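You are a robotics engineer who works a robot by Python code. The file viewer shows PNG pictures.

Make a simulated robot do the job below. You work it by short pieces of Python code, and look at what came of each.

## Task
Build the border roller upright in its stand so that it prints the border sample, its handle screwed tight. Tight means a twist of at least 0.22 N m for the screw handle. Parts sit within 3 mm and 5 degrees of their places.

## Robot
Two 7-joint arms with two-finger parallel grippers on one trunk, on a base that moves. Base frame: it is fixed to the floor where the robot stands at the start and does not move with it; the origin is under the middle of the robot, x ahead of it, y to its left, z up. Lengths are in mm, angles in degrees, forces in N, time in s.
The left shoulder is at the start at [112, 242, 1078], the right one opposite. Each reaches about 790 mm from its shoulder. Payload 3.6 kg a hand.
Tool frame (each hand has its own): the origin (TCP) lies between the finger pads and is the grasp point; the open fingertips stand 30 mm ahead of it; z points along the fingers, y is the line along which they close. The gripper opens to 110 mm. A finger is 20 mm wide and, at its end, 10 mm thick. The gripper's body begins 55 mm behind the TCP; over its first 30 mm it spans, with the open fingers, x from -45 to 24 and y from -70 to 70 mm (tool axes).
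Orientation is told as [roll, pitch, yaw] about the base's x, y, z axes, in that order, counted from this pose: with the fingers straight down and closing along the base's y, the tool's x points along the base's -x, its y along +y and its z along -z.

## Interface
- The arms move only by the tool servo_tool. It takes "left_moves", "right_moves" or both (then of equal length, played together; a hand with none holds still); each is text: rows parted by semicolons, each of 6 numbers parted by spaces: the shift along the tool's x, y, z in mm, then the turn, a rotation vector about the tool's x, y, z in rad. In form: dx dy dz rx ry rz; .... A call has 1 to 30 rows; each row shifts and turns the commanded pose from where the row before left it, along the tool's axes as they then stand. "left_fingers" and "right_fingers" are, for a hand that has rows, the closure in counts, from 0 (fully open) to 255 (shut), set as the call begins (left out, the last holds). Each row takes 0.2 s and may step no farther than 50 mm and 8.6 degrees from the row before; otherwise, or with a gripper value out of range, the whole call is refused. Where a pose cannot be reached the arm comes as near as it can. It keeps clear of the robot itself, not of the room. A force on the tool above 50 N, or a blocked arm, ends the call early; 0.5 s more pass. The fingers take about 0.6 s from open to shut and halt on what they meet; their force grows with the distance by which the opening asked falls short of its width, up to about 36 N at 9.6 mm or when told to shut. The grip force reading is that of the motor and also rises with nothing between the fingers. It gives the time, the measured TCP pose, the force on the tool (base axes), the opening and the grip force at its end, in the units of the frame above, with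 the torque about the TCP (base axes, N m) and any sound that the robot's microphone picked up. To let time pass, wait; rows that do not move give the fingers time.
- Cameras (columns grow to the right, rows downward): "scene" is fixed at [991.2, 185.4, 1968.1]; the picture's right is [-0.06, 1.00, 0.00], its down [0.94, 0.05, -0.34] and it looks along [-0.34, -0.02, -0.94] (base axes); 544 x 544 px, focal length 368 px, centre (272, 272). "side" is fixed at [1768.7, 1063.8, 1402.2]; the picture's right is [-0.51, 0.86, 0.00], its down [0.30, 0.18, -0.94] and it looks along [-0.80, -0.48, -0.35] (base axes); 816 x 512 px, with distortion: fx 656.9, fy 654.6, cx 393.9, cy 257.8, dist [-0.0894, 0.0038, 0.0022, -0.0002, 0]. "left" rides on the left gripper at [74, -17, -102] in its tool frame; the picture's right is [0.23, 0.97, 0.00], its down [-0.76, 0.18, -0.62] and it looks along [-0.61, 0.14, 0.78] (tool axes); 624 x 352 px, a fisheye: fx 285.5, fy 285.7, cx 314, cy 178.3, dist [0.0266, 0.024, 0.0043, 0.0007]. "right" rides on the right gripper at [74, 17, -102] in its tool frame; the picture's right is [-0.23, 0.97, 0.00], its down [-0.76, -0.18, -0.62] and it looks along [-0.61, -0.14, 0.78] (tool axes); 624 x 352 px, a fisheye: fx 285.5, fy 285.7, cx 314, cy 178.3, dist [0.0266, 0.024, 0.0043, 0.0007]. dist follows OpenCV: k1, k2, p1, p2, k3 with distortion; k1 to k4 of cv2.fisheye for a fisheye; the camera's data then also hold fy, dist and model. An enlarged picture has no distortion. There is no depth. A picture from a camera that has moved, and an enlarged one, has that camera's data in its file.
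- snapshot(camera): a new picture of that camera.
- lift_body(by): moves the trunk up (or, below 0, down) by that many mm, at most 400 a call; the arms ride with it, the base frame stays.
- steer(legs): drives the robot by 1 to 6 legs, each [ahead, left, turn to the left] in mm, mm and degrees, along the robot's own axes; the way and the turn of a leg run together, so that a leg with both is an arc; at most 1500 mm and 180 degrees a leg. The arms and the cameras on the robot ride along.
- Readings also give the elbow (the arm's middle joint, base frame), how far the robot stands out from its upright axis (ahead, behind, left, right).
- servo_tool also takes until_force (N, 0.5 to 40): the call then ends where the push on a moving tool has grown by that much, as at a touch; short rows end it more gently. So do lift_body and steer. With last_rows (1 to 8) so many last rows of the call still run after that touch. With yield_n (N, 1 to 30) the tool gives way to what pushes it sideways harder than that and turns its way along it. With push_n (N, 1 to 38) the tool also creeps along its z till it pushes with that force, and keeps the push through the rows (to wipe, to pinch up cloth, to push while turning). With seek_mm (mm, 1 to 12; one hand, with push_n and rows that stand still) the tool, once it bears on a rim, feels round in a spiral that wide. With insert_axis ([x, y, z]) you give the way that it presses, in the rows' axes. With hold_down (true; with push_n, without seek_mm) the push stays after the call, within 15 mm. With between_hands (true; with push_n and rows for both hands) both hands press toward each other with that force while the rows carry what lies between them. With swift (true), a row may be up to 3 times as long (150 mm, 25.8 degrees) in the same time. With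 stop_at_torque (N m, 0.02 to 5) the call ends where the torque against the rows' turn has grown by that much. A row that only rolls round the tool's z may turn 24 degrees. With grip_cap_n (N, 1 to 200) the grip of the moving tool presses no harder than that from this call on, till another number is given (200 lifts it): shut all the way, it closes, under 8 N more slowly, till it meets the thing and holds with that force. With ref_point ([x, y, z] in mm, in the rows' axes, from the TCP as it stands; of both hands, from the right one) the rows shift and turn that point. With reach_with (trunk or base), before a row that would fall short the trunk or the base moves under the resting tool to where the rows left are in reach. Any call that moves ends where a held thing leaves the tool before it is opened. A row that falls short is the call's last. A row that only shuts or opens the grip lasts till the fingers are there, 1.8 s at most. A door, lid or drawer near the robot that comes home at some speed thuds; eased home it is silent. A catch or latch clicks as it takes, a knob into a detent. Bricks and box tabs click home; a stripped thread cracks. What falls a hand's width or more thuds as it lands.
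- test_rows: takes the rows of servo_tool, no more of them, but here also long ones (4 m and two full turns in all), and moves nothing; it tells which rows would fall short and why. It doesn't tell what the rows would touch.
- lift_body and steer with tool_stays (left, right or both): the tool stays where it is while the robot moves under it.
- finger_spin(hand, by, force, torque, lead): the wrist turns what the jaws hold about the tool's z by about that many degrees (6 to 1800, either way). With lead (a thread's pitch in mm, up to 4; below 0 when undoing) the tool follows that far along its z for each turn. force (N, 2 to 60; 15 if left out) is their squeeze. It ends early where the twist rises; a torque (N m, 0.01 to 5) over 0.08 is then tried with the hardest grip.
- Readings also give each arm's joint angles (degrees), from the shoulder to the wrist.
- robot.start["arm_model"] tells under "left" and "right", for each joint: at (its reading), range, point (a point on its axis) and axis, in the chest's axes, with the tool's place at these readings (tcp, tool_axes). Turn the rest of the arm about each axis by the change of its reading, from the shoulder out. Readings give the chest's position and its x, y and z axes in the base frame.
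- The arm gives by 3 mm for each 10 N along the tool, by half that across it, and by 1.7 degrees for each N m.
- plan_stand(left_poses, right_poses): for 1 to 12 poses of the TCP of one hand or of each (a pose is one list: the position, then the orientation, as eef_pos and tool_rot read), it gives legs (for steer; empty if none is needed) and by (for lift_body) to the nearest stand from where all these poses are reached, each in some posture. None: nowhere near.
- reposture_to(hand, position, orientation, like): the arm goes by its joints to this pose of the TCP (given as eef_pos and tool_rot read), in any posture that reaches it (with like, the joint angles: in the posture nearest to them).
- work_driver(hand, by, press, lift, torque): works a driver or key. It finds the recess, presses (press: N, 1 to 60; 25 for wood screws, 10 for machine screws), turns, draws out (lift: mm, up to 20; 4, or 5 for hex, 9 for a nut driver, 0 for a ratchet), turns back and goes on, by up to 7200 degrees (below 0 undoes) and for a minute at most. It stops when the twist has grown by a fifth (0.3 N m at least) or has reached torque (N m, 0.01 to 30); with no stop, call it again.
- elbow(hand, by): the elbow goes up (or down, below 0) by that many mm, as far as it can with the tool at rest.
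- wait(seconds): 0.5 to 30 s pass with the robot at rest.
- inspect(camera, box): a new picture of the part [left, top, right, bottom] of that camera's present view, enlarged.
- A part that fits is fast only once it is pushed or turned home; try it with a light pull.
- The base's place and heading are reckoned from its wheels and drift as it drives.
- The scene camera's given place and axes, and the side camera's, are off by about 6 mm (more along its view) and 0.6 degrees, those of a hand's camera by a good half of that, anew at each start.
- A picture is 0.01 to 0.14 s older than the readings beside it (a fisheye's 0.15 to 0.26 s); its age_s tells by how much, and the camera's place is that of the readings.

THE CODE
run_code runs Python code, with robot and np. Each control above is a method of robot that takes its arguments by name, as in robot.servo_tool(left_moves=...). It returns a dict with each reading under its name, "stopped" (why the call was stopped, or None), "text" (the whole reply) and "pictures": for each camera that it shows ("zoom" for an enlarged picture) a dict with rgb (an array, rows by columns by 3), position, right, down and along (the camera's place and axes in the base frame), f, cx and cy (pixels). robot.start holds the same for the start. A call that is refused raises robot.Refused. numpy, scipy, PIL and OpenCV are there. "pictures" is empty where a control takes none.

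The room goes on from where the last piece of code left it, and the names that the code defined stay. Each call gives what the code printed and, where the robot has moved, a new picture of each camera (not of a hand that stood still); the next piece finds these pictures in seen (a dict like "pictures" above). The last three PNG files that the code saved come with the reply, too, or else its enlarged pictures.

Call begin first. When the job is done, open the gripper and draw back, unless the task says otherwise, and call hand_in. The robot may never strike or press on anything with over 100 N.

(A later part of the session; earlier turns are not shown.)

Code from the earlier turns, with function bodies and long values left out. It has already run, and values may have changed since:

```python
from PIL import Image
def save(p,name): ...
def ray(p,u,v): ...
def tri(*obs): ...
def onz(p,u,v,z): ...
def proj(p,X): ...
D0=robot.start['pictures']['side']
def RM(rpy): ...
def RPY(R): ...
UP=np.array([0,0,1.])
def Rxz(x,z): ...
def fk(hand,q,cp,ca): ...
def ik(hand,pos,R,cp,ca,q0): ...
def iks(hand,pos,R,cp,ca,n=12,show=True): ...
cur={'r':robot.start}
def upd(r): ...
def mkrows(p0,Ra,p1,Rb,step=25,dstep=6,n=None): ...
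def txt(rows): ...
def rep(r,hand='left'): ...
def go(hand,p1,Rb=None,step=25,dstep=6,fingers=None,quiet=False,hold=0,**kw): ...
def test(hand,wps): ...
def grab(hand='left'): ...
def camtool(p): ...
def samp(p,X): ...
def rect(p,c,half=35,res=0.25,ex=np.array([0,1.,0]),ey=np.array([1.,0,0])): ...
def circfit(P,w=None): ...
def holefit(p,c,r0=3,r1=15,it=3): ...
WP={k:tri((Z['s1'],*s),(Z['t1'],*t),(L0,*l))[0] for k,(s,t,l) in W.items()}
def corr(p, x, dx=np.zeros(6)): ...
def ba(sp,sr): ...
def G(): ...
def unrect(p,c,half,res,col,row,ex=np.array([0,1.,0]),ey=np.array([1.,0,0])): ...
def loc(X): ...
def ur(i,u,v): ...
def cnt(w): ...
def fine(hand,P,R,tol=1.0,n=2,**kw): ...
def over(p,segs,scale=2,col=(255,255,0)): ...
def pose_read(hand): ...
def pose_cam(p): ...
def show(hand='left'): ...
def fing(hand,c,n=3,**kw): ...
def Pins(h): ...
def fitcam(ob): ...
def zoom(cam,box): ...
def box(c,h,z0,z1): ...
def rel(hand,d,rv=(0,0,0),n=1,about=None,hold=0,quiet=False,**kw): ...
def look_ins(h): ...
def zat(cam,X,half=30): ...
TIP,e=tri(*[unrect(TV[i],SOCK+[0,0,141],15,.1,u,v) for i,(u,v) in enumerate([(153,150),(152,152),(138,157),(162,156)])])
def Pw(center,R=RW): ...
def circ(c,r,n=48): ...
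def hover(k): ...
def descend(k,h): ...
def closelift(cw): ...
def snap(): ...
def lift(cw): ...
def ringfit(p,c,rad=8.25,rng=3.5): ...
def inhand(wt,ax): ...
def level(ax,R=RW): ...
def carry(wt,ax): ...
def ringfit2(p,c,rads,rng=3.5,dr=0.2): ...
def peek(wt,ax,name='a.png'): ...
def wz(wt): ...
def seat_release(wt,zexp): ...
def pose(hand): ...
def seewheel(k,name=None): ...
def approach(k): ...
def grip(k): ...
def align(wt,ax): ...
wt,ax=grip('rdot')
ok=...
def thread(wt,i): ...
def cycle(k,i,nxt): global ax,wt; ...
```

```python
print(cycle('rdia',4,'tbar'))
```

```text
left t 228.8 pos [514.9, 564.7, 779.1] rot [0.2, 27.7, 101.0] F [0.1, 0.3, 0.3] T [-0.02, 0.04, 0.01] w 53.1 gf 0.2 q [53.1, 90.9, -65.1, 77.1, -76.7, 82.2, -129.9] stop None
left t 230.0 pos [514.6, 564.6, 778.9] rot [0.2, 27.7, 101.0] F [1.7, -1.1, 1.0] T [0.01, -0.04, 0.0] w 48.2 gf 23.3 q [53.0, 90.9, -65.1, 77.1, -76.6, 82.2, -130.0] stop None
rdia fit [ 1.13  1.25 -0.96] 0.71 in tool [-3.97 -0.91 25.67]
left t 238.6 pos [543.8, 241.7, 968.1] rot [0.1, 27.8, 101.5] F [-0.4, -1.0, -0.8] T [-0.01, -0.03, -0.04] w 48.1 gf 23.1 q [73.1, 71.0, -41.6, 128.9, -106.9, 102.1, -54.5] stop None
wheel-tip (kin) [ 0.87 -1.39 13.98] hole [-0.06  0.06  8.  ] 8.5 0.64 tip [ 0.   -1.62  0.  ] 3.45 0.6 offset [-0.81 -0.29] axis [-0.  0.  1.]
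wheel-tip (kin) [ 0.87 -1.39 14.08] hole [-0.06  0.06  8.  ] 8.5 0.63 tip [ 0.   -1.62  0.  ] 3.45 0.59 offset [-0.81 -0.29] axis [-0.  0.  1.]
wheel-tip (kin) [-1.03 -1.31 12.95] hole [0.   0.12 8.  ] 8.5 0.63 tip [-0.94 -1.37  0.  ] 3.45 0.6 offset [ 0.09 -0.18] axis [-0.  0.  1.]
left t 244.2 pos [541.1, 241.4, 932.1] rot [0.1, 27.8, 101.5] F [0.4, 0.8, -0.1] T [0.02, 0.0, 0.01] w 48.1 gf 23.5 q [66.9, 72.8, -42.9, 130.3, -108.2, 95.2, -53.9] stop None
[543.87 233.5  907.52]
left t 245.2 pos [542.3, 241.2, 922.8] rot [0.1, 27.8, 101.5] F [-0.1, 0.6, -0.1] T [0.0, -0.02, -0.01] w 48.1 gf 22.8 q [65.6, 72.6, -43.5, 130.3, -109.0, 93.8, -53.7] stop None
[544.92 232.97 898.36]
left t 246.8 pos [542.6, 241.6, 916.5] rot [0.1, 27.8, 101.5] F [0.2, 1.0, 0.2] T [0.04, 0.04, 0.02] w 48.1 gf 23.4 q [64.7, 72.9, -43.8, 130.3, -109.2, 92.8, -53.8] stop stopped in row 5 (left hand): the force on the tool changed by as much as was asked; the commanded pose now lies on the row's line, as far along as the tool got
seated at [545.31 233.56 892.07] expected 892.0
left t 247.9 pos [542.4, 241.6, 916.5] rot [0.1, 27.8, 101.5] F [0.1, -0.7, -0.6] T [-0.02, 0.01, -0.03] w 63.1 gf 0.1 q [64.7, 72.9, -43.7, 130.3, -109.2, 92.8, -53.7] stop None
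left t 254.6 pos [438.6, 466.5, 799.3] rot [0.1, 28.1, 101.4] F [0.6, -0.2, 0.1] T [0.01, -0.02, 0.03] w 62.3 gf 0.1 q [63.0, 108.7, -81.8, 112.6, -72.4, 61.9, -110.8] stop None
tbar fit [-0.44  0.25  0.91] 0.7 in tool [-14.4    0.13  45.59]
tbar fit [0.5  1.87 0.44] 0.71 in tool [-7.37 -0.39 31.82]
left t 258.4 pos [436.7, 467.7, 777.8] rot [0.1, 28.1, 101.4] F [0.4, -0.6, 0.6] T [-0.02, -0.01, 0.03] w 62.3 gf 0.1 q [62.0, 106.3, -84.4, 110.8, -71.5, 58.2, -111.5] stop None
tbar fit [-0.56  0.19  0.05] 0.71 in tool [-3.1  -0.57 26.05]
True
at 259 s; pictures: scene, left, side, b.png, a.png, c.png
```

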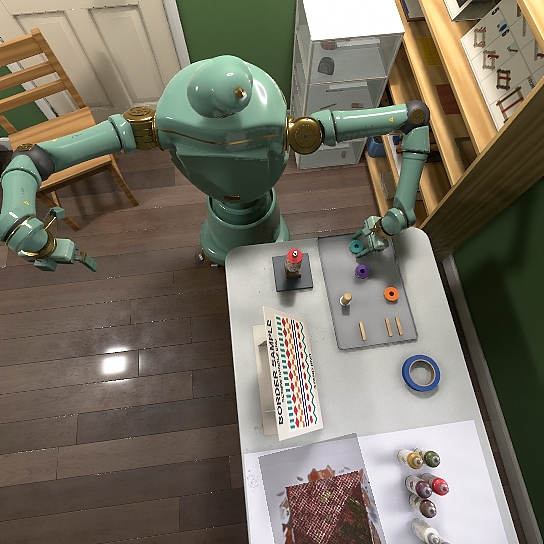

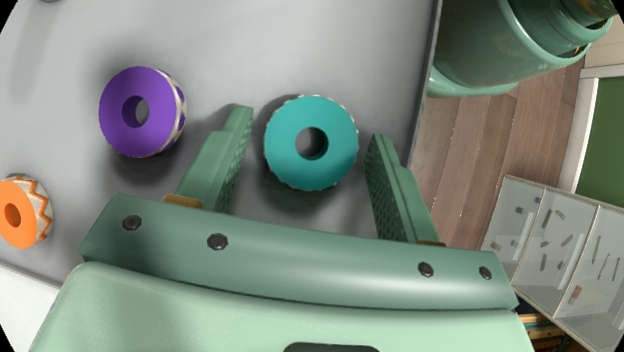

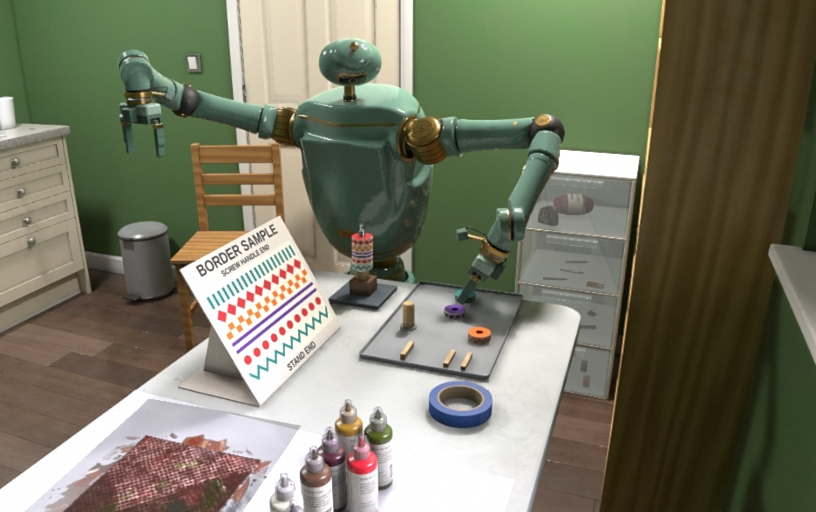

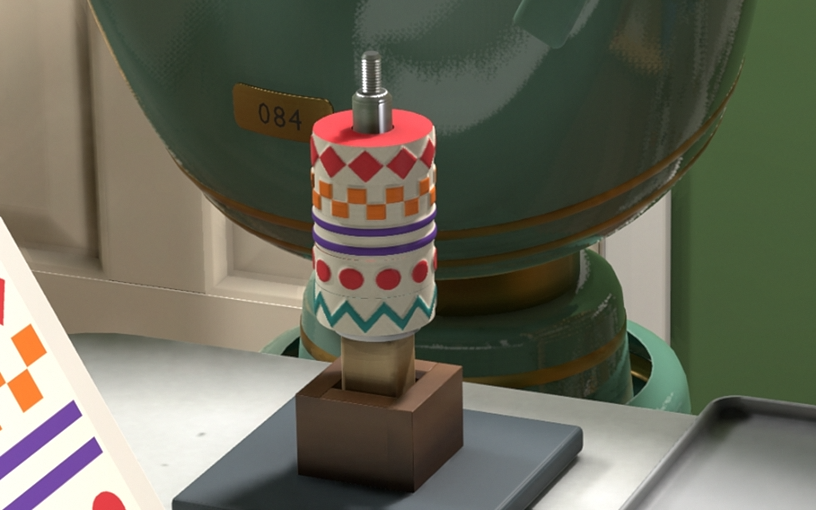

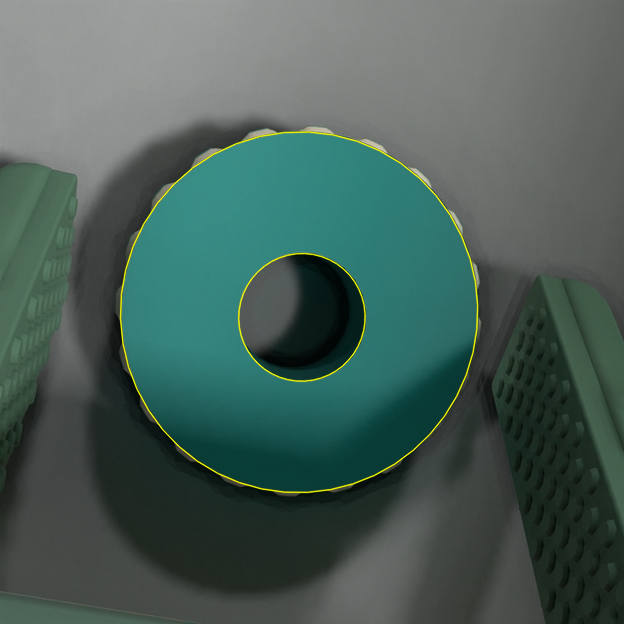

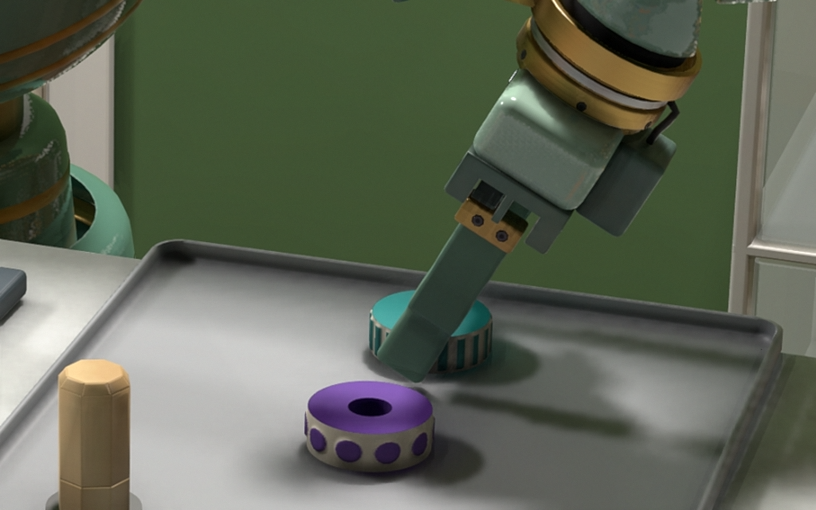

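```python
ok=cycle('tbar',5,None);print(ok)
if ok:
    HV=[];HT=np.array([640.8,416.7,805.])
    for P,rpy in [([640,435,870],[0,28,101]),([641,417,870],[0,0,101]),([641,417,870],[0,0,160])]:
        r=go('left',P,RM(rpy),hold=1)
        upd(robot.wait(seconds=0.5));HV.append(zat('left',HT-[0,0,15],55))
    Image.fromarray(np.hstack([rect(p,HT,25,0.1) for p in HV])).save('a.png')
    Image.fromarray(np.hstack([p['rgb'] for p in HV])).save('c.png')
```

```text
left t 259.7 pos [437.8, 468.2, 778.6] rot [0.2, 28.1, 101.4] F [-0.4, 0.2, 0.5] T [0.01, -0.01, 0.0] w 53.0 gf 0.0 q [62.0, 106.3, -84.3, 110.8, -71.6, 58.4, -111.4] stop None
left t 260.9 pos [438.2, 468.2, 778.4] rot [0.2, 28.1, 101.4] F [0.2, -0.3, 1.3] T [0.0, 0.03, -0.02] w 47.9 gf 22.6 q [62.0, 106.3, -84.3, 110.7, -71.6, 58.4, -111.5] stop None
tbar fit [ 1.06  1.   -0.31] 0.7 in tool [-3.1  -1.07 26.34]
left t 269.7 pos [543.6, 243.2, 969.1] rot [0.2, 28.0, 101.5] F [0.4, 0.0, -0.6] T [0.0, 0.01, -0.01] w 47.9 gf 23.0 q [69.6, 69.9, -37.1, 128.7, -108.5, 104.7, -55.6] stop None
wheel-tip (kin) [ 0.3  -0.48 13.58] hole [-0.12  0.12  8.  ] 8.5 0.68 tip [-1.31 -0.5   0.  ] 3.45 0.6 offset [-1.49 -0.14] axis [ 0. -0.  1.]
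wheel-tip (kin) [-0.55  1.42 12.68] hole [-0.06  0.06  8.  ] 8.5 0.68 tip [-1.25  1.56  0.  ] 3.45 0.61 offset [-0.64  0.08] axis [ 0. -0.  1.]
wheel-tip (kin) [-0.94  1.43 13.08] hole [-0.06  0.    8.  ] 8.5 0.69 tip [-1.25  1.56  0.  ] 3.45 0.61 offset [-0.25  0.13] axis [ 0. -0.  1.]
left t 275.4 pos [542.8, 243.0, 938.5] rot [0.2, 28.0, 101.5] F [-0.7, -0.5, -0.6] T [0.02, -0.02, 0.01] w 47.9 gf 22.8 q [64.3, 71.3, -37.8, 130.0, -109.4, 99.1, -55.0] stop None
[545.59 233.8  913.91]
left t 277.2 pos [541.6, 243.3, 933.6] rot [0.2, 28.1, 101.4] F [0.2, -0.6, 1.6] T [-0.02, -0.04, 0.01] w 47.9 gf 23.4 q [63.2, 71.6, -38.0, 130.1, -109.6, 97.8, -55.0] stop stopped in row 6 (left hand): the force on the tool changed by as much as was asked; the commanded pose now lies on the row's line, as far along as the tool got
seated at [544.94 234.19 908.69] expected 908.0
left t 277.9 pos [541.6, 242.4, 933.0] rot [0.2, 28.1, 101.5] F [-0.2, -0.2, -0.4] T [0.03, -0.01, -0.03] w 62.8 gf 0.0 q [63.1, 71.7, -38.0, 130.2, -109.6, 97.7, -54.9] stop None
True
left t 282.7 pos [640.6, 433.5, 870.1] rot [0.0, 27.9, 100.7] F [-0.2, 0.3, 0.6] T [0.01, 0.01, -0.02] w 62.8 gf 0.0 q [63.8, 71.5, -43.7, 85.0, -109.2, 104.4, -103.8] stop None
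left t 284.7 pos [640.1, 418.9, 869.8] rot [-0.4, 0.2, 101.1] F [0.0, -0.2, -0.2] T [0.03, 0.04, 0.01] w 62.8 gf 0.0 q [78.4, 66.7, -58.8, 96.1, -140.5, 120.1, -94.0] stop None
left t 287.7 pos [641.3, 416.9, 868.0] rot [0.3, -0.4, 160.4] F [-0.2, -0.4, -0.3] T [0.02, 0.02, -0.01] w 62.8 gf 0.1 q [72.9, 64.3, -50.9, 95.4, -146.7, 126.0, -38.7] stop None
at 288 s; pictures: scene, left, side, b.png, a.png, c.png
```

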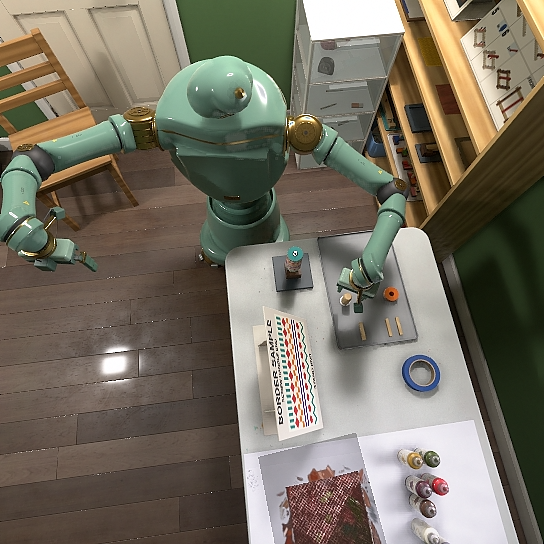

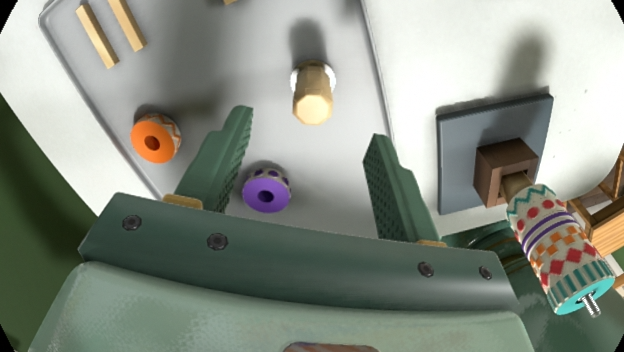

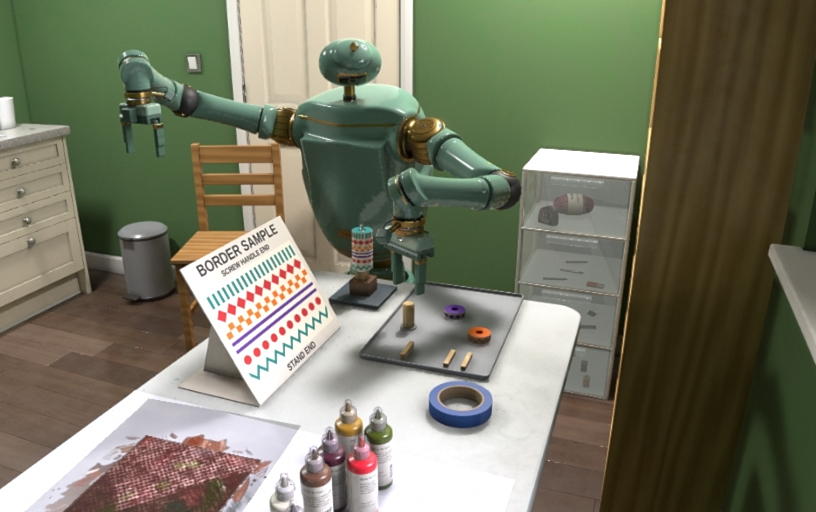

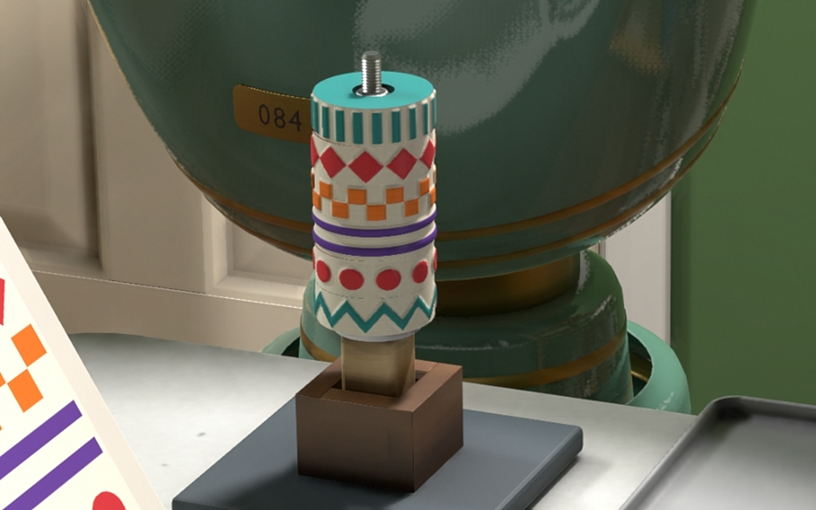

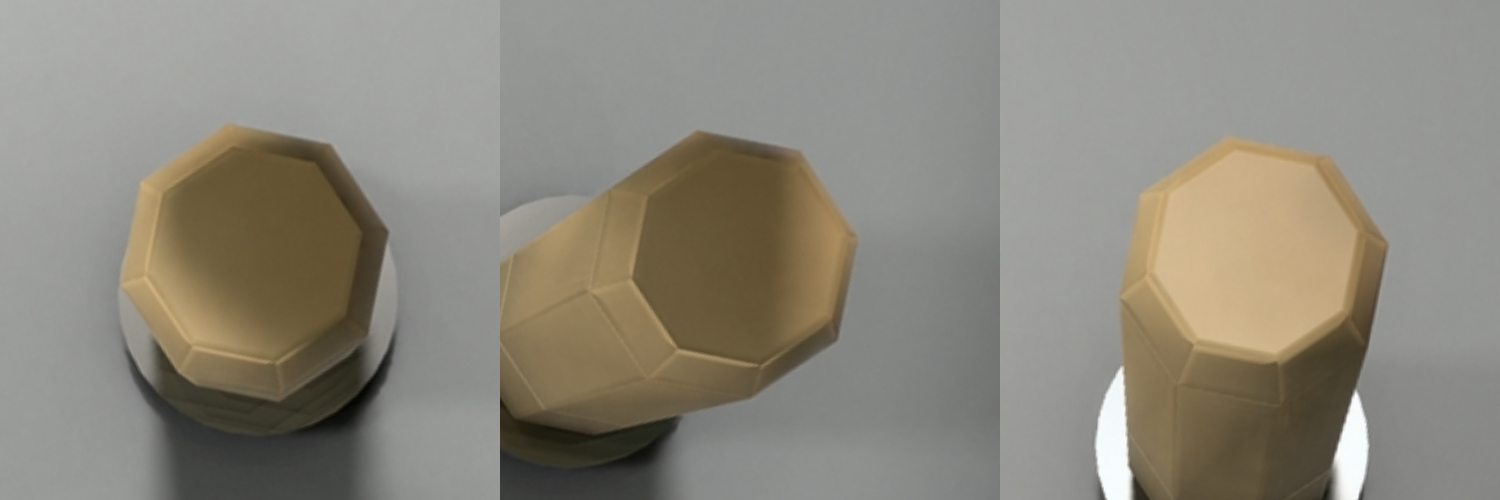

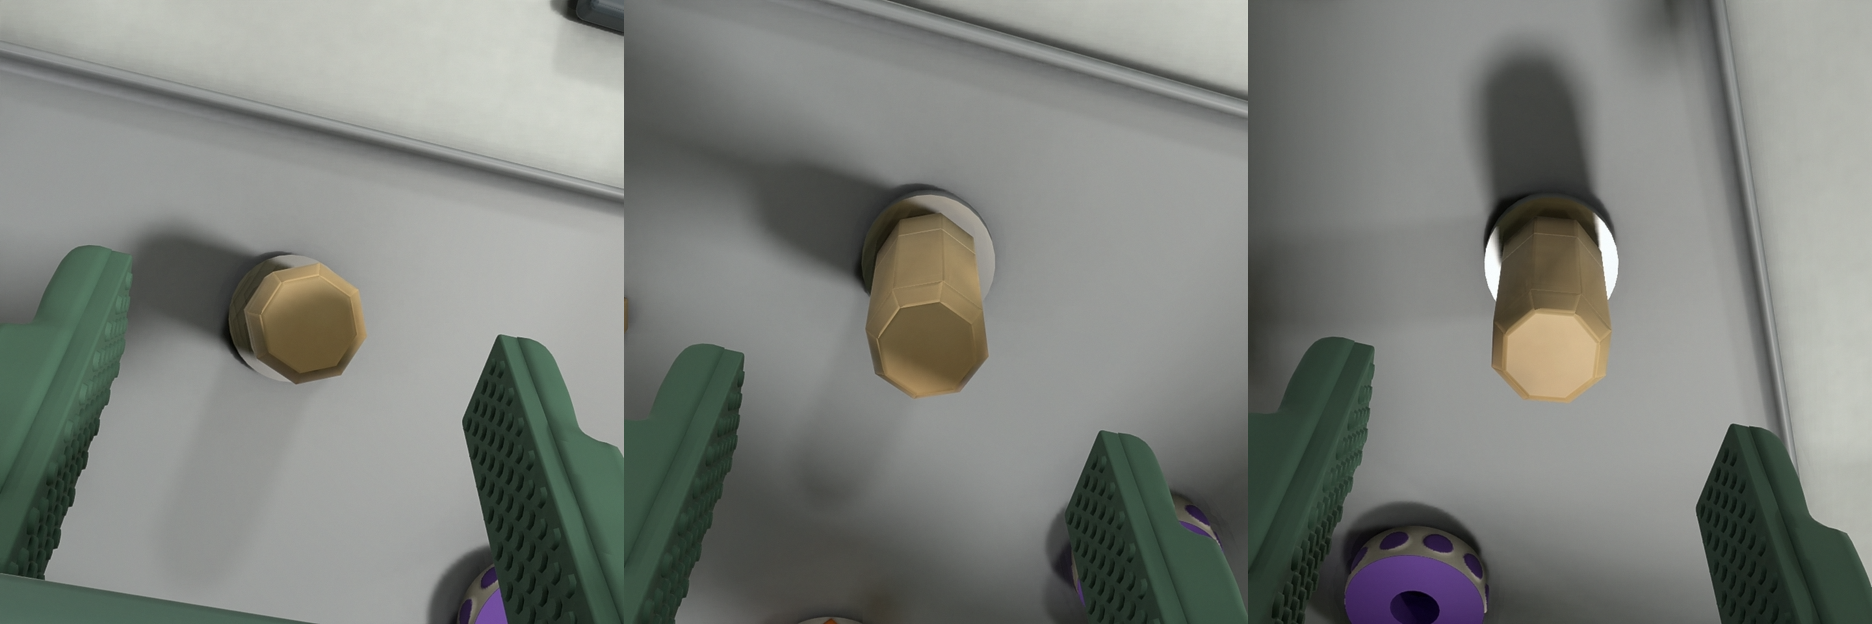

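```python
vs=[[(235,146),(318,162),(363,232),(347,315),(277,361),(194,346),(148,276),(164,193)],
    [(719,149),(802,165),(847,235),(831,318),(761,365),(678,350),(632,279),(648,196)],
    [(1237,150),(1315,165),(1360,231),(1344,312),(1278,358),(1198,343),(1152,276),(1168,195)]]
cs=[np.mean(v,0)-[500*i,0] for i,v in enumerate(vs)]
HTOP,e=tri(*[unrect(HV[i],HT,25,.1,*cs[i]) for i in range(3)]);print(HTOP,e)
RH=RM([0,0,123.5])
r=go('left',[HTOP[0],HTOP[1],850],RH,fingers=cnt(45),step=10,hold=2)
upd(robot.wait(seconds=0.5));pz=zat('left',HTOP-[0,0,15],55);Pc,Rc=pose_cam(snap())
def octa(c,r,a0): 
    t=np.radians(a0+45*np.arange(9));return np.array(c)+r*np.stack([np.cos(t),np.sin(t),0*t],1)
Image.fromarray(over(pz,[octa(HTOP,10.8,11),circ([*HTOP[:2],750.5],17.5)],1)).save('a.png');print(Pc,RPY(Rc))
```

```text
[640.81 417.18 802.73] [0.24 0.6  0.67]
left t 290.1 pos [639.7, 418.2, 850.1] rot [-0.1, 0.0, 123.3] F [-0.2, 0.0, -0.1] T [0.0, 0.01, 0.01] w 44.6 gf 0.0 q [74.4, 66.1, -56.9, 96.0, -141.2, 118.0, -70.8] stop None
[639.24 417.54 850.98] [ -0.05  -0.01 123.25]
at 291 s; pictures: scene, left, side, a.png
```

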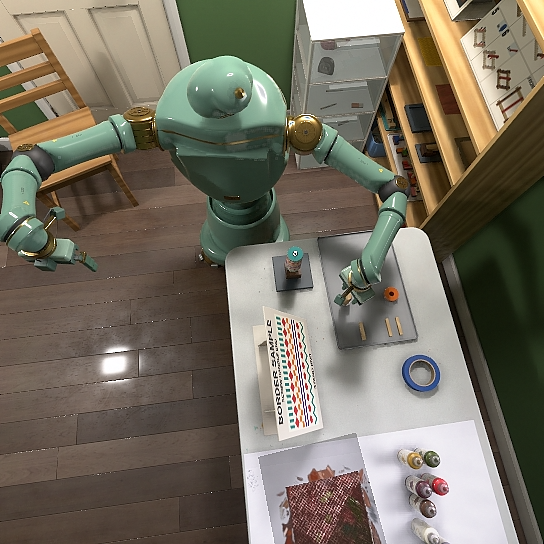

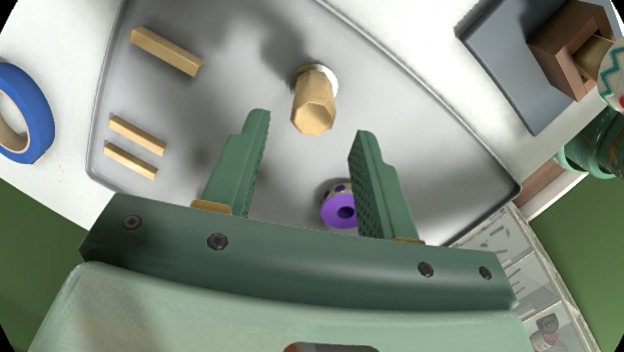

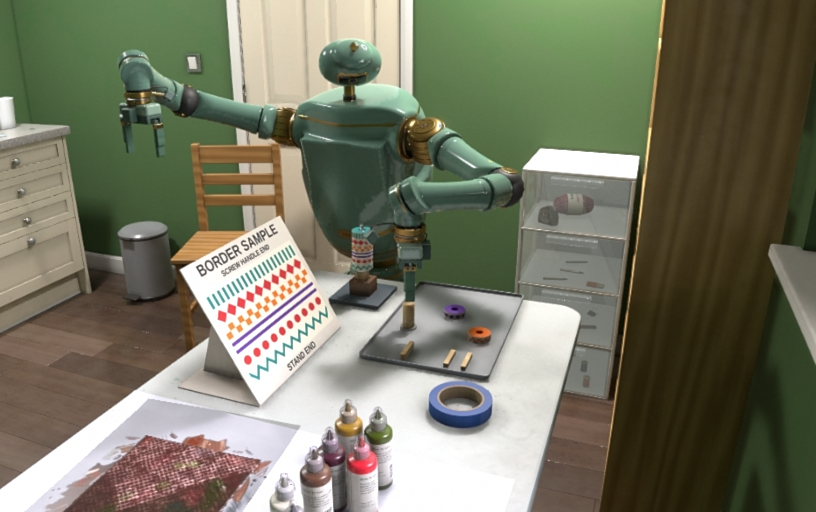

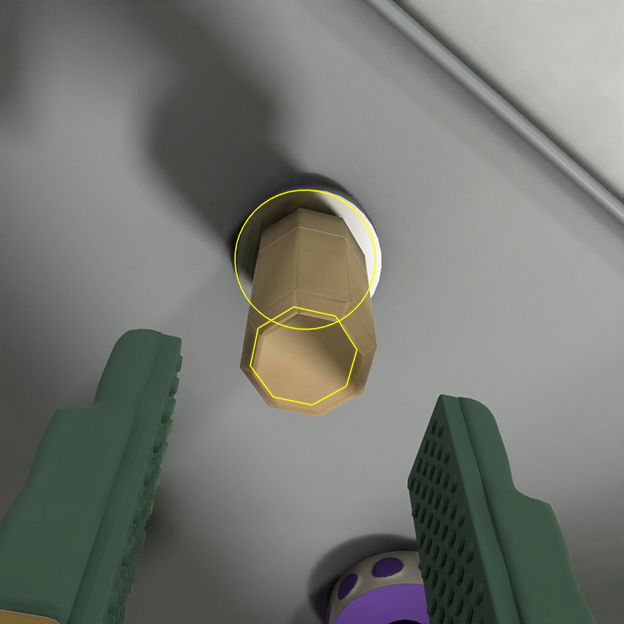

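```python
def raytool(p,u,v,Pc,Rc):
    o,d=ray(p,u+.5,v+.5);return Rc.T@(o-Pc),Rc.T@d
for uv in [(441,395),(408,484),(182,338)]:
    o,d=raytool(pz,*uv,Pc,Rc)
    print(uv,[ (o+d*(z-o[2])/d[2]).round(2) for z in (28,30,32)])
print(cur['r']['left_width'])
def octfit(p,c,r=10.8,a0=11,rng=3):
    vs=octa([0,0,0],r,a0);pts=[];ns=[]
    for i in range(8):
        n=(vs[i]+vs[i+1]);n/=np.linalg.norm(n)
        for s in np.linspace(.1,.9,7): pts.append(vs[i]*(1-s)+vs[i+1]*s);ns.append(n)
    pts=np.array(pts);ns=np.array(ns);best=np.zeros(2)
    for R_,s in [(rng,0.2),(0.3,0.05)]:
        g=np.arange(-R_,R_+1e-6,s);ds=best+np.array([(a,b) for a in g for b in g]);C=np.array(c)+np.c_[ds,0*ds[:,0]]
        a=samp(p,C[:,None]+pts+0.25*ns);b=samp(p,C[:,None]+pts-0.25*ns);sc=np.sqrt(np.linalg.norm(a-b,axis=2)).mean(1);best=ds[sc.argmax()]
    return np.array(c)+[*best,0],sc.max()
P,R=pose('left');top=HTOP+[0,0,Pc[2]-P[2]];H,s=octfit(pz,top);print(H,s,Rc.T@(H-Pc))
F,rad,s=ringfit2(pz,[*HTOP[:2],750.5],[17.5,18,18.5],3);print(F,rad,s,Rc.T@(F-Pc))
Image.fromarray(over(pz,[octa(H,10.8,11),circ(F,rad)],1)).save('a.png')
```

```text
(441, 395) [array([ 9.48, 22.52, 28.  ]), array([ 8.49, 23.11, 30.  ]), array([ 7.51, 23.71, 32.  ])]
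(408, 484) [array([-10.35,  22.61,  28.  ]), array([-11.63,  23.21,  30.  ]), array([-12.92,  23.8 ,  32.  ])]
(182, 338) [array([  9.66, -24.  ,  28.  ]), array([  8.68, -24.11,  30.  ]), array([  7.7 , -24.23,  32.  ])]
44.6
[639.21 417.23 803.12] 5.848819046876899 [ 0.24  0.24 47.86]
[640.   416.62 750.5 ] 18 0.47171823689269465 [  1.2   -0.04 100.48]
at 291 s; pictures: a.png
```

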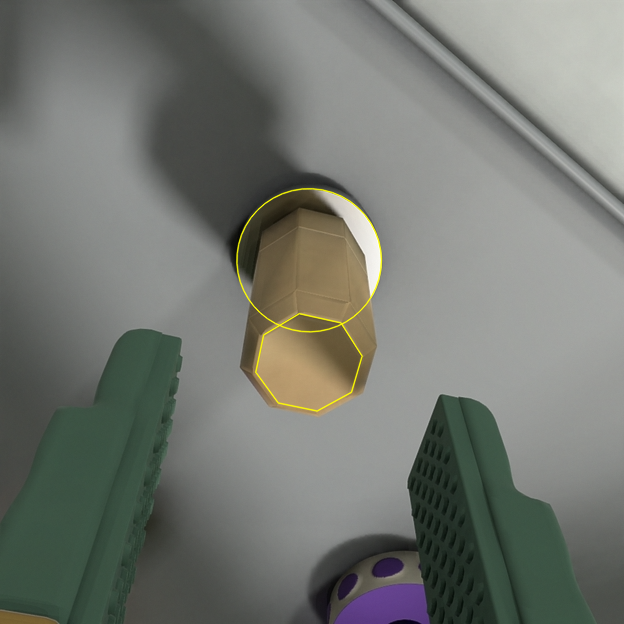

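```python
d=Rc@np.array([2.0,0.9,0]);d[2]=0
rel('left',d+[0,0,-20],n=4,until_force=4,quiet=True)
P,R=pose('left');rel('left',[0,0,794-P[2]],n=8,until_force=4,hold=2)
upd(robot.wait(seconds=0.5));pz=zat('left',HTOP-[0,0,20],70);Pc,Rc=pose_cam(snap());P,R=pose('left')
axp=lambda z:Pc+Rc@np.array([-1.1,-0.8,0])+[0,0,z-P[2]]
Image.fromarray(over(pz,[octa(axp(HTOP[2]),10.8,11),circ(axp(750.0),18)],1)).save('a.png');print(P,Pc,RPY(Rc))
save(zoom('side',[340,260,476,345]),'b.png')
```

```text
left t 294.2 pos [640.8, 415.0, 796.3] rot [-0.2, 0.1, 123.4] F [0.6, -0.1, 0.2] T [-0.02, -0.02, -0.01] w 44.6 gf 0.1 q [65.9, 63.7, -54.3, 93.9, -142.0, 110.4, -67.6] stop None
[640.97 414.89 796.35] [641.03 414.78 796.4 ] [ -0.13   0.03 123.32]
at 295 s; pictures: scene, left, side, a.png, b.png
```

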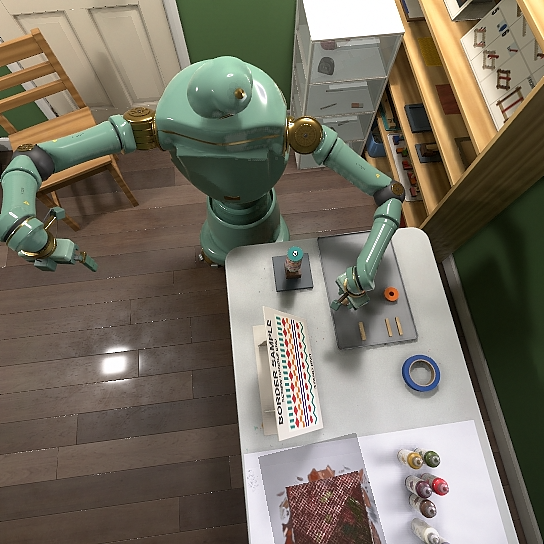

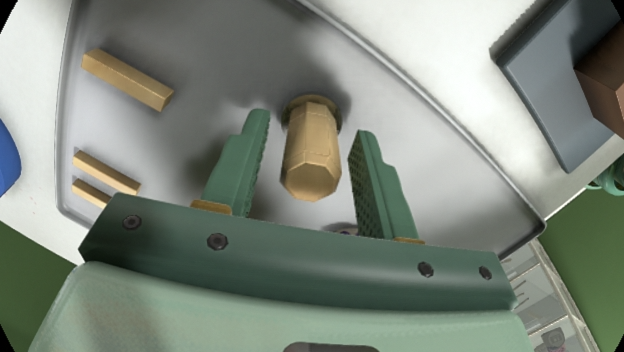

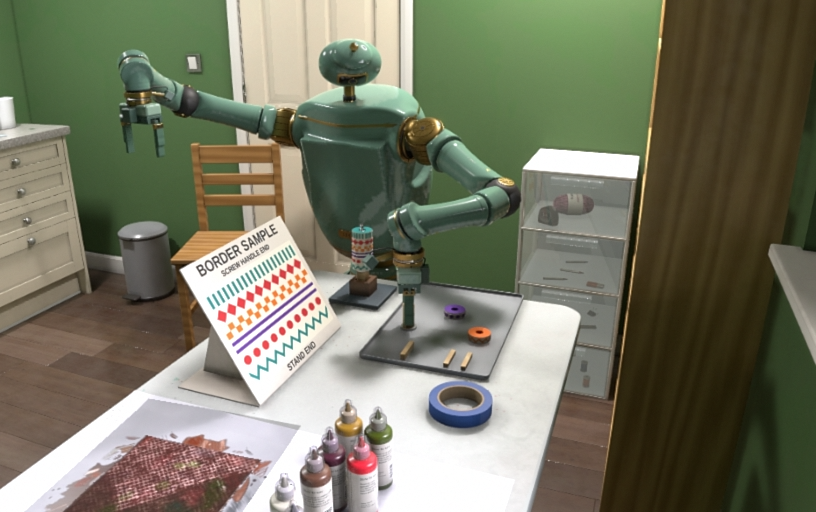

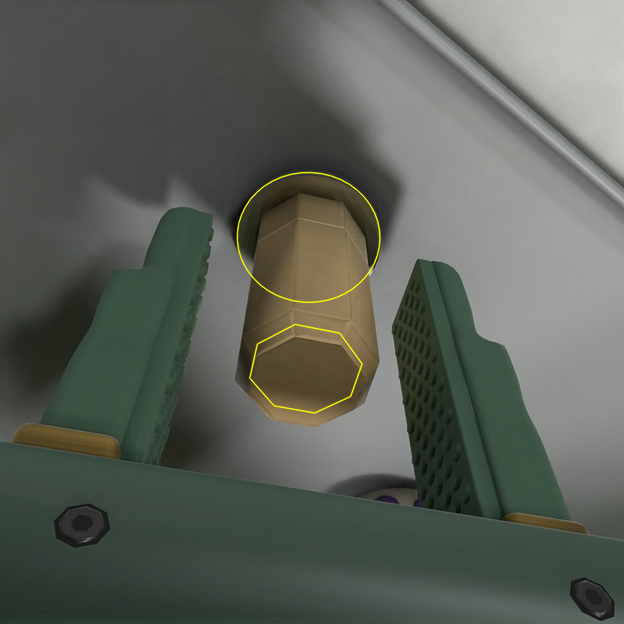

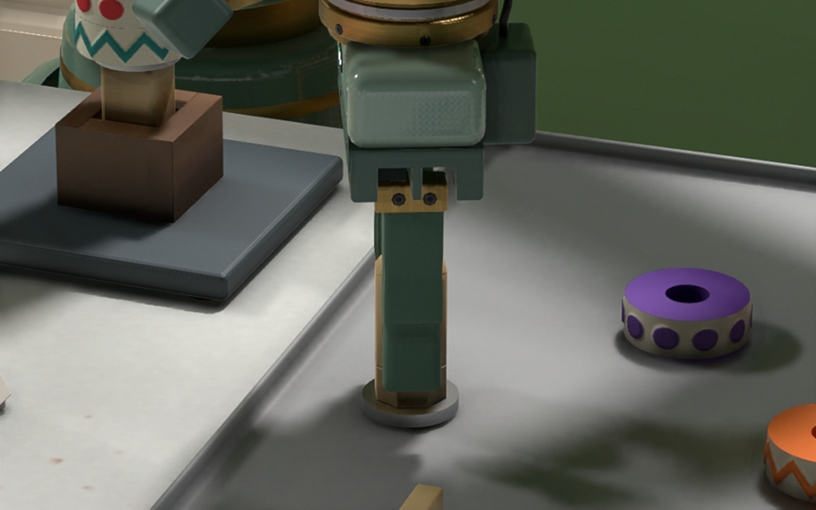

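```python
fing('left',cnt(29),2);r=fing('left',255,4)
upd(robot.wait(seconds=0.5));P,R=pose('left');Pc,Rc=pose_cam(snap())
HB=P[2]-745.4;axH=R.T@UP;print('TCP above handle base',HB,axH)
rel('left',[0,0,10],n=3,quiet=True)
RS=RM([0,0,123.5])
go('left',[620,390,1020],RS,step=22,quiet=True)
AX=np.array([-1.1,-0.8,0])
TIPXY=np.array([546.2,233.8,0])
def Ph(h,R=RS): return TIPXY+[0,0,TIP[2]+h+HB]-R@AX
go('left',Ph(30),RS,step=20,hold=2,quiet=True)
go('left',Ph(12),RS,step=6,hold=2,until_force=3);show();print(Ph(12))
upd(robot.wait(seconds=0.5))
pz=zat('left',TIP+[0,0,15],60);save(pz,'a.png')
zs=zoom('side',[320,190,405,243]);save(zs,'b.png')
zt=zoom('scene',[265,215,325,275]);save(zt,'c.png')
```

```text
left t 295.4 pos [640.4, 414.9, 796.7] rot [-0.1, 0.0, 123.4] F [-0.3, 0.4, -0.7] T [-0.02, 0.01, 0.02] w 28.8 gf 0.1 q [65.9, 63.8, -54.4, 94.0, -142.0, 110.5, -67.6] stop None
left t 296.6 pos [640.8, 415.1, 796.5] rot [-0.1, 0.0, 123.4] F [0.7, 0.7, 0.3] T [0.02, -0.01, -0.02] w 27.1 gf 36.0 q [66.0, 63.7, -54.4, 93.8, -142.1, 110.5, -67.7] stop None
TCP above handle base 51.1385161680563 [-0. -0. -1.]
left t 304.6 pos [546.1, 231.9, 991.6] rot [0.0, 0.3, 123.3] F [0.0, 0.1, -1.2] T [0.0, -0.04, 0.0] w 27.1 gf 35.8 q [101.5, 54.6, -65.0, 125.0, -132.4, 140.2, -38.9] stop None
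   est [545.81 232.03 991.4 ] [  0.04   0.27 123.31]
[546.14 232.44 993.34]
at 305 s; pictures: scene, left, side, a.png, b.png, c.png
```

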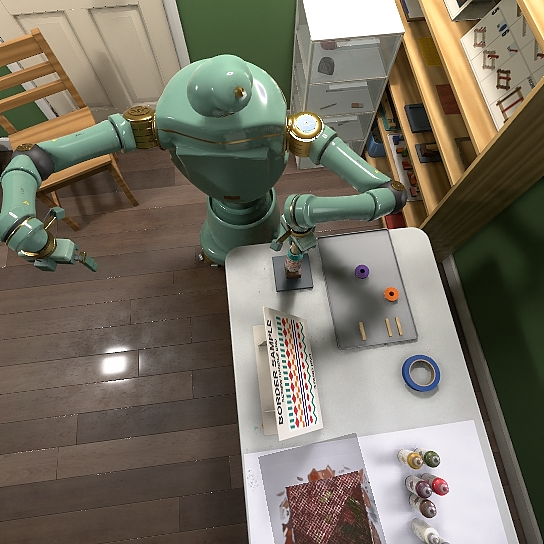

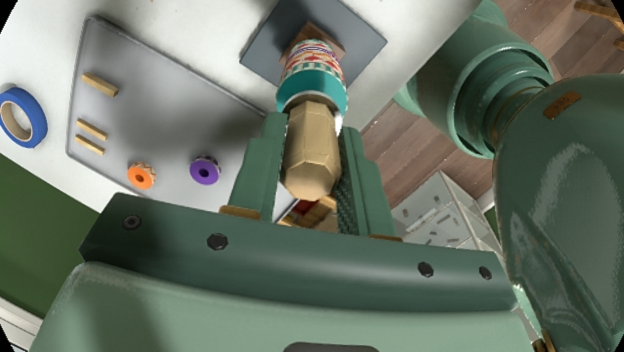

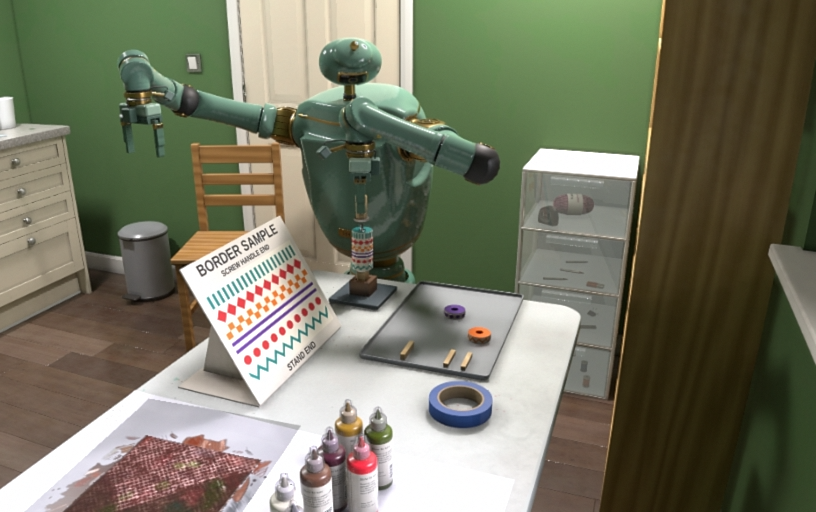

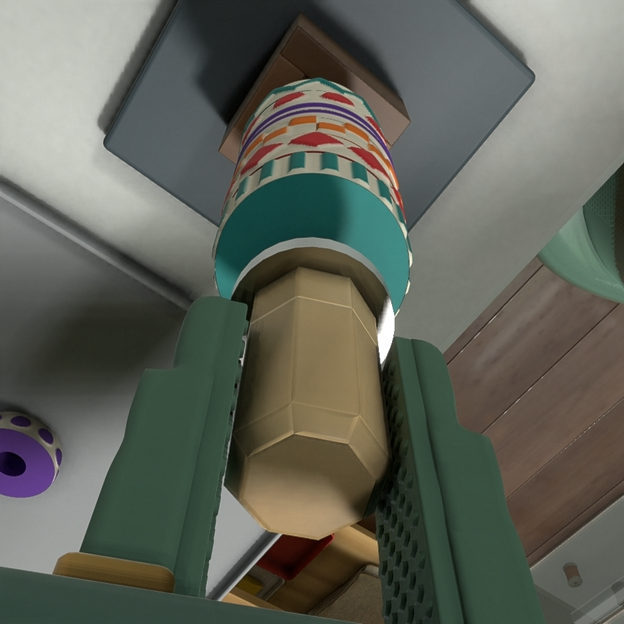

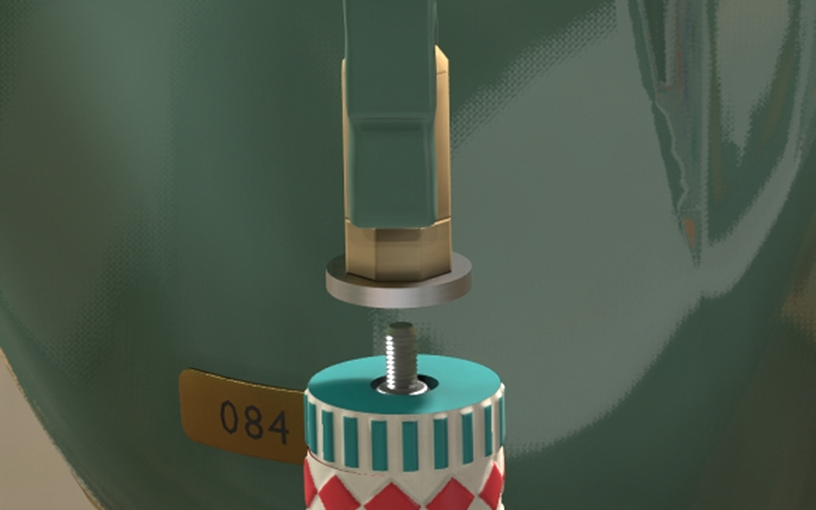

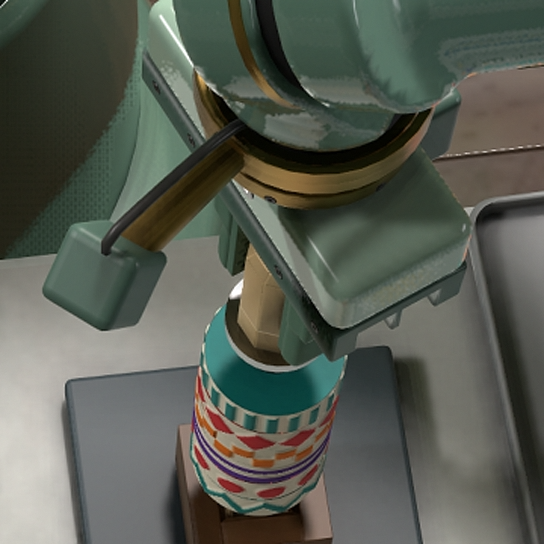

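```python
Pc,Rc=pose_cam(snap());P,R=pose('left');dz=Pc[2]-P[2]
def arcfit(p,c,rad,angs,rng=3,dr=0.2):
    t=np.radians(angs);u=np.stack([np.cos(t),np.sin(t),0*t],1);best=np.zeros(2)
    for R_,s in [(rng,0.2),(0.3,0.05)]:
        g=np.arange(-R_,R_+1e-6,s);ds=best+np.array([(a,b) for a in g for b in g]);C=np.array(c)+np.c_[ds,0*ds[:,0]]
        a=np.log(samp(p,C[:,None]+u*(rad+dr))+12);b=np.log(samp(p,C[:,None]+u*(rad-dr))+12)
        sc=np.sqrt(np.minimum(np.linalg.norm(a-b,axis=2),.5)).mean(1);best=ds[sc.argmax()]
    return np.array(c)+[*best,0],sc.max()
a0=np.degrees(np.arctan2(Rc[1,0],Rc[0,0]))
Wt,s1=arcfit(pz,[546.2,233.8,TIP[2]-14.2+dz],24,a0+np.linspace(-95,95,60))
Ft,s2=arcfit(pz,[546.2,233.8,Pc[2]-HB+5],18,a0+np.linspace(-70,100,60))
print(Rc.T@(Wt-Pc),s1,Rc.T@(Ft-Pc),s2,Wt,Ft)
Image.fromarray(over(pz,[circ(Wt,24),circ(Ft,18)],2)[200:900,250:1000]).save('a.png')
```

```text
[-1.66 -0.64 75.39] 0.6901710081759145 [-1.31 -0.85 46.13] 0.6574967578122753 [545.15 233.55 915.81] [545.5  233.5  945.08]
at 305 s; pictures: a.png
```

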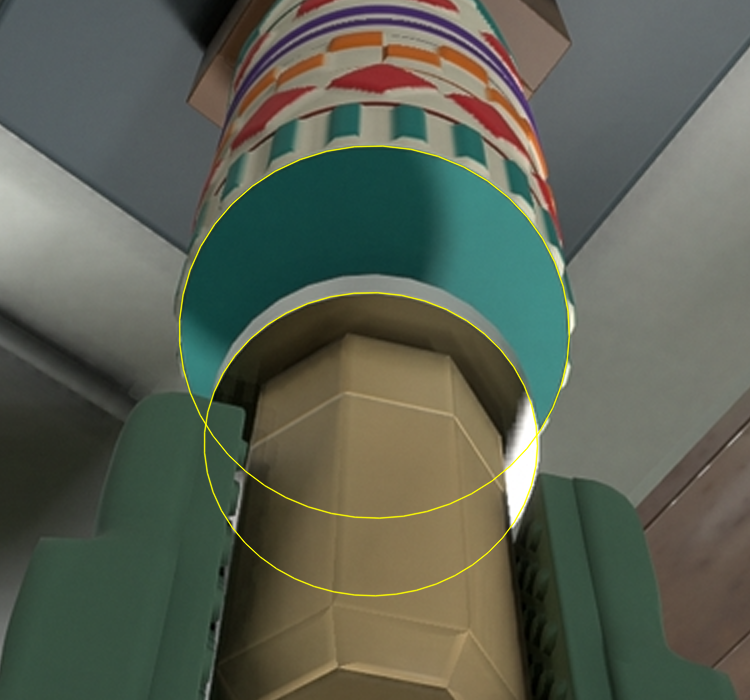

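```python
def tm(rows,**kw):
    r=upd(robot.servo_tool(left_moves=txt([np.array(x,float) for x in rows]),**kw));rep(r);
    for l in r['text'].split('\n'):
        if not l.split(':')[0].strip() in r and l.strip(): print('   >',l)
    return r
def base_h():
    P,R=pose('left');return P[2]-HB-TIP[2]
r=tm([[0,0,1.2,0,0,0]]*16,until_force=3);print('base above tip',base_h())
r=upd(robot.wait(seconds=1));rep(r);print(base_h())
save(zoom('side',[320,190,405,243]),'b.png')
```

```text
left t 308.6 pos [544.8, 230.6, 973.5] rot [0.0, 0.3, 123.3] F [-0.5, -0.7, -0.2] T [0.03, 0.04, 0.03] w 27.1 gf 35.8 q [98.3, 55.1, -65.1, 126.4, -133.3, 137.6, -37.0] stop None
base above tip -7.815182910280555
left t 309.6 pos [544.9, 230.6, 973.5] rot [0.0, 0.3, 123.3] F [0.1, 0.4, -0.3] T [0.0, -0.02, 0.0] w 27.1 gf 36.4 q [98.3, 55.1, -65.1, 126.4, -133.3, 137.6, -37.0] stop None
-7.771628279976653
at 310 s; pictures: scene, left, side, b.png
```

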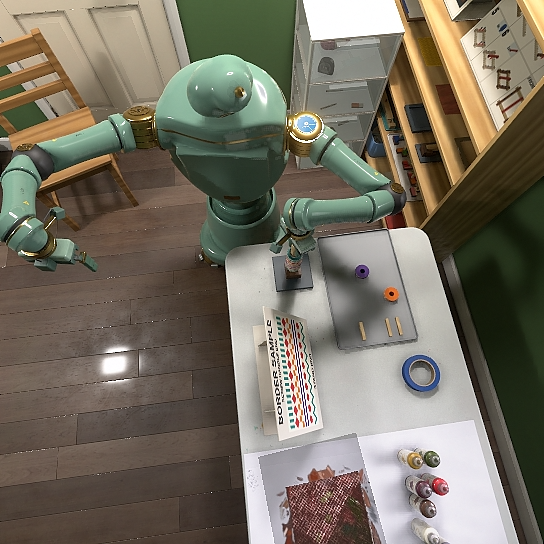

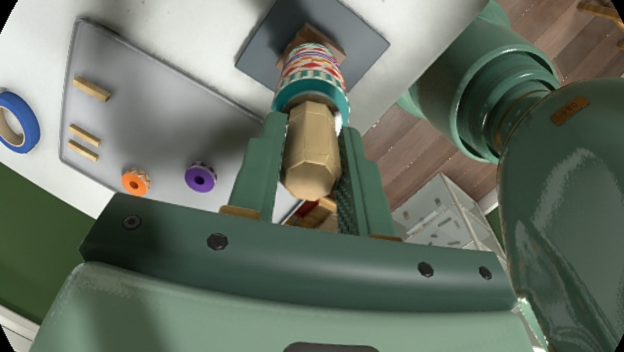

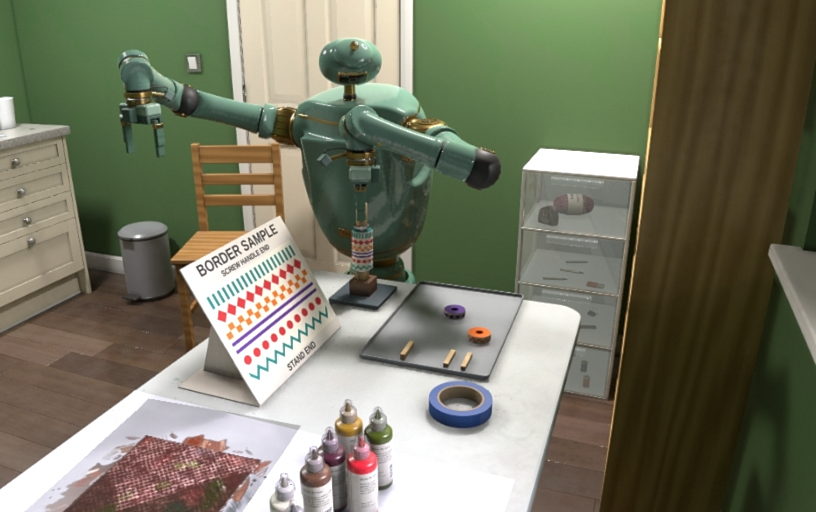

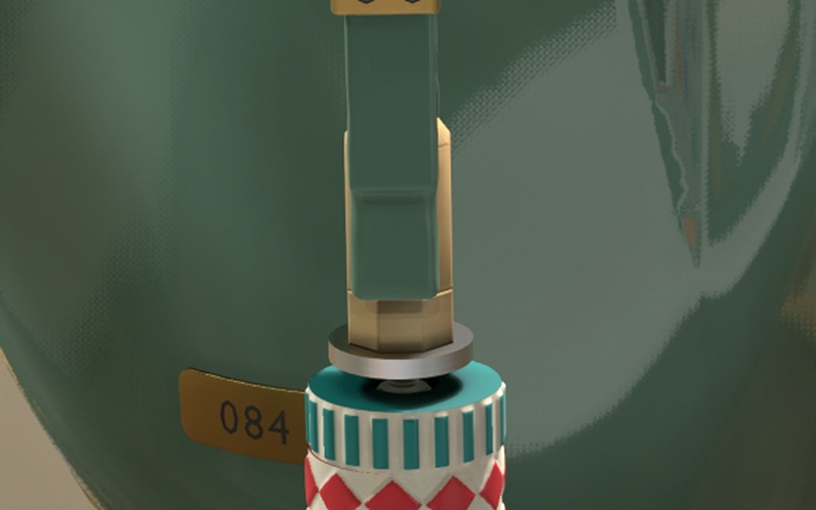

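```python
r=tm([[0,0,0.7,0,0,0]]*12,until_force=3);print('base above tip',base_h())
r=upd(robot.wait(seconds=1));rep(r);print(base_h())
def gap(name='b.png'):
    zs=zoom('side',[320,190,405,243]);save(zs,name);return zs
g0=gap()
```

```text
left t 311.0 pos [543.6, 230.8, 970.8] rot [-0.1, 0.2, 123.3] F [1.0, 1.1, 0.0] T [0.12, -0.04, -0.02] w 27.1 gf 36.1 q [98.1, 55.1, -65.3, 126.5, -133.5, 137.4, -36.9] stop stopped in row 4 (left hand): the force on the tool changed by as much as was asked; the commanded pose now lies on the row's line, as far along as the tool got
base above tip -10.094327651487333
left t 312.0 pos [543.6, 230.8, 970.8] rot [-0.1, 0.2, 123.3] F [0.1, 0.2, 0.2] T [0.09, -0.04, -0.02] w 27.1 gf 35.7 q [98.1, 55.1, -65.2, 126.5, -133.5, 137.4, -36.9] stop None
-10.097987714418196
at 312 s; pictures: scene, side, b.png
```

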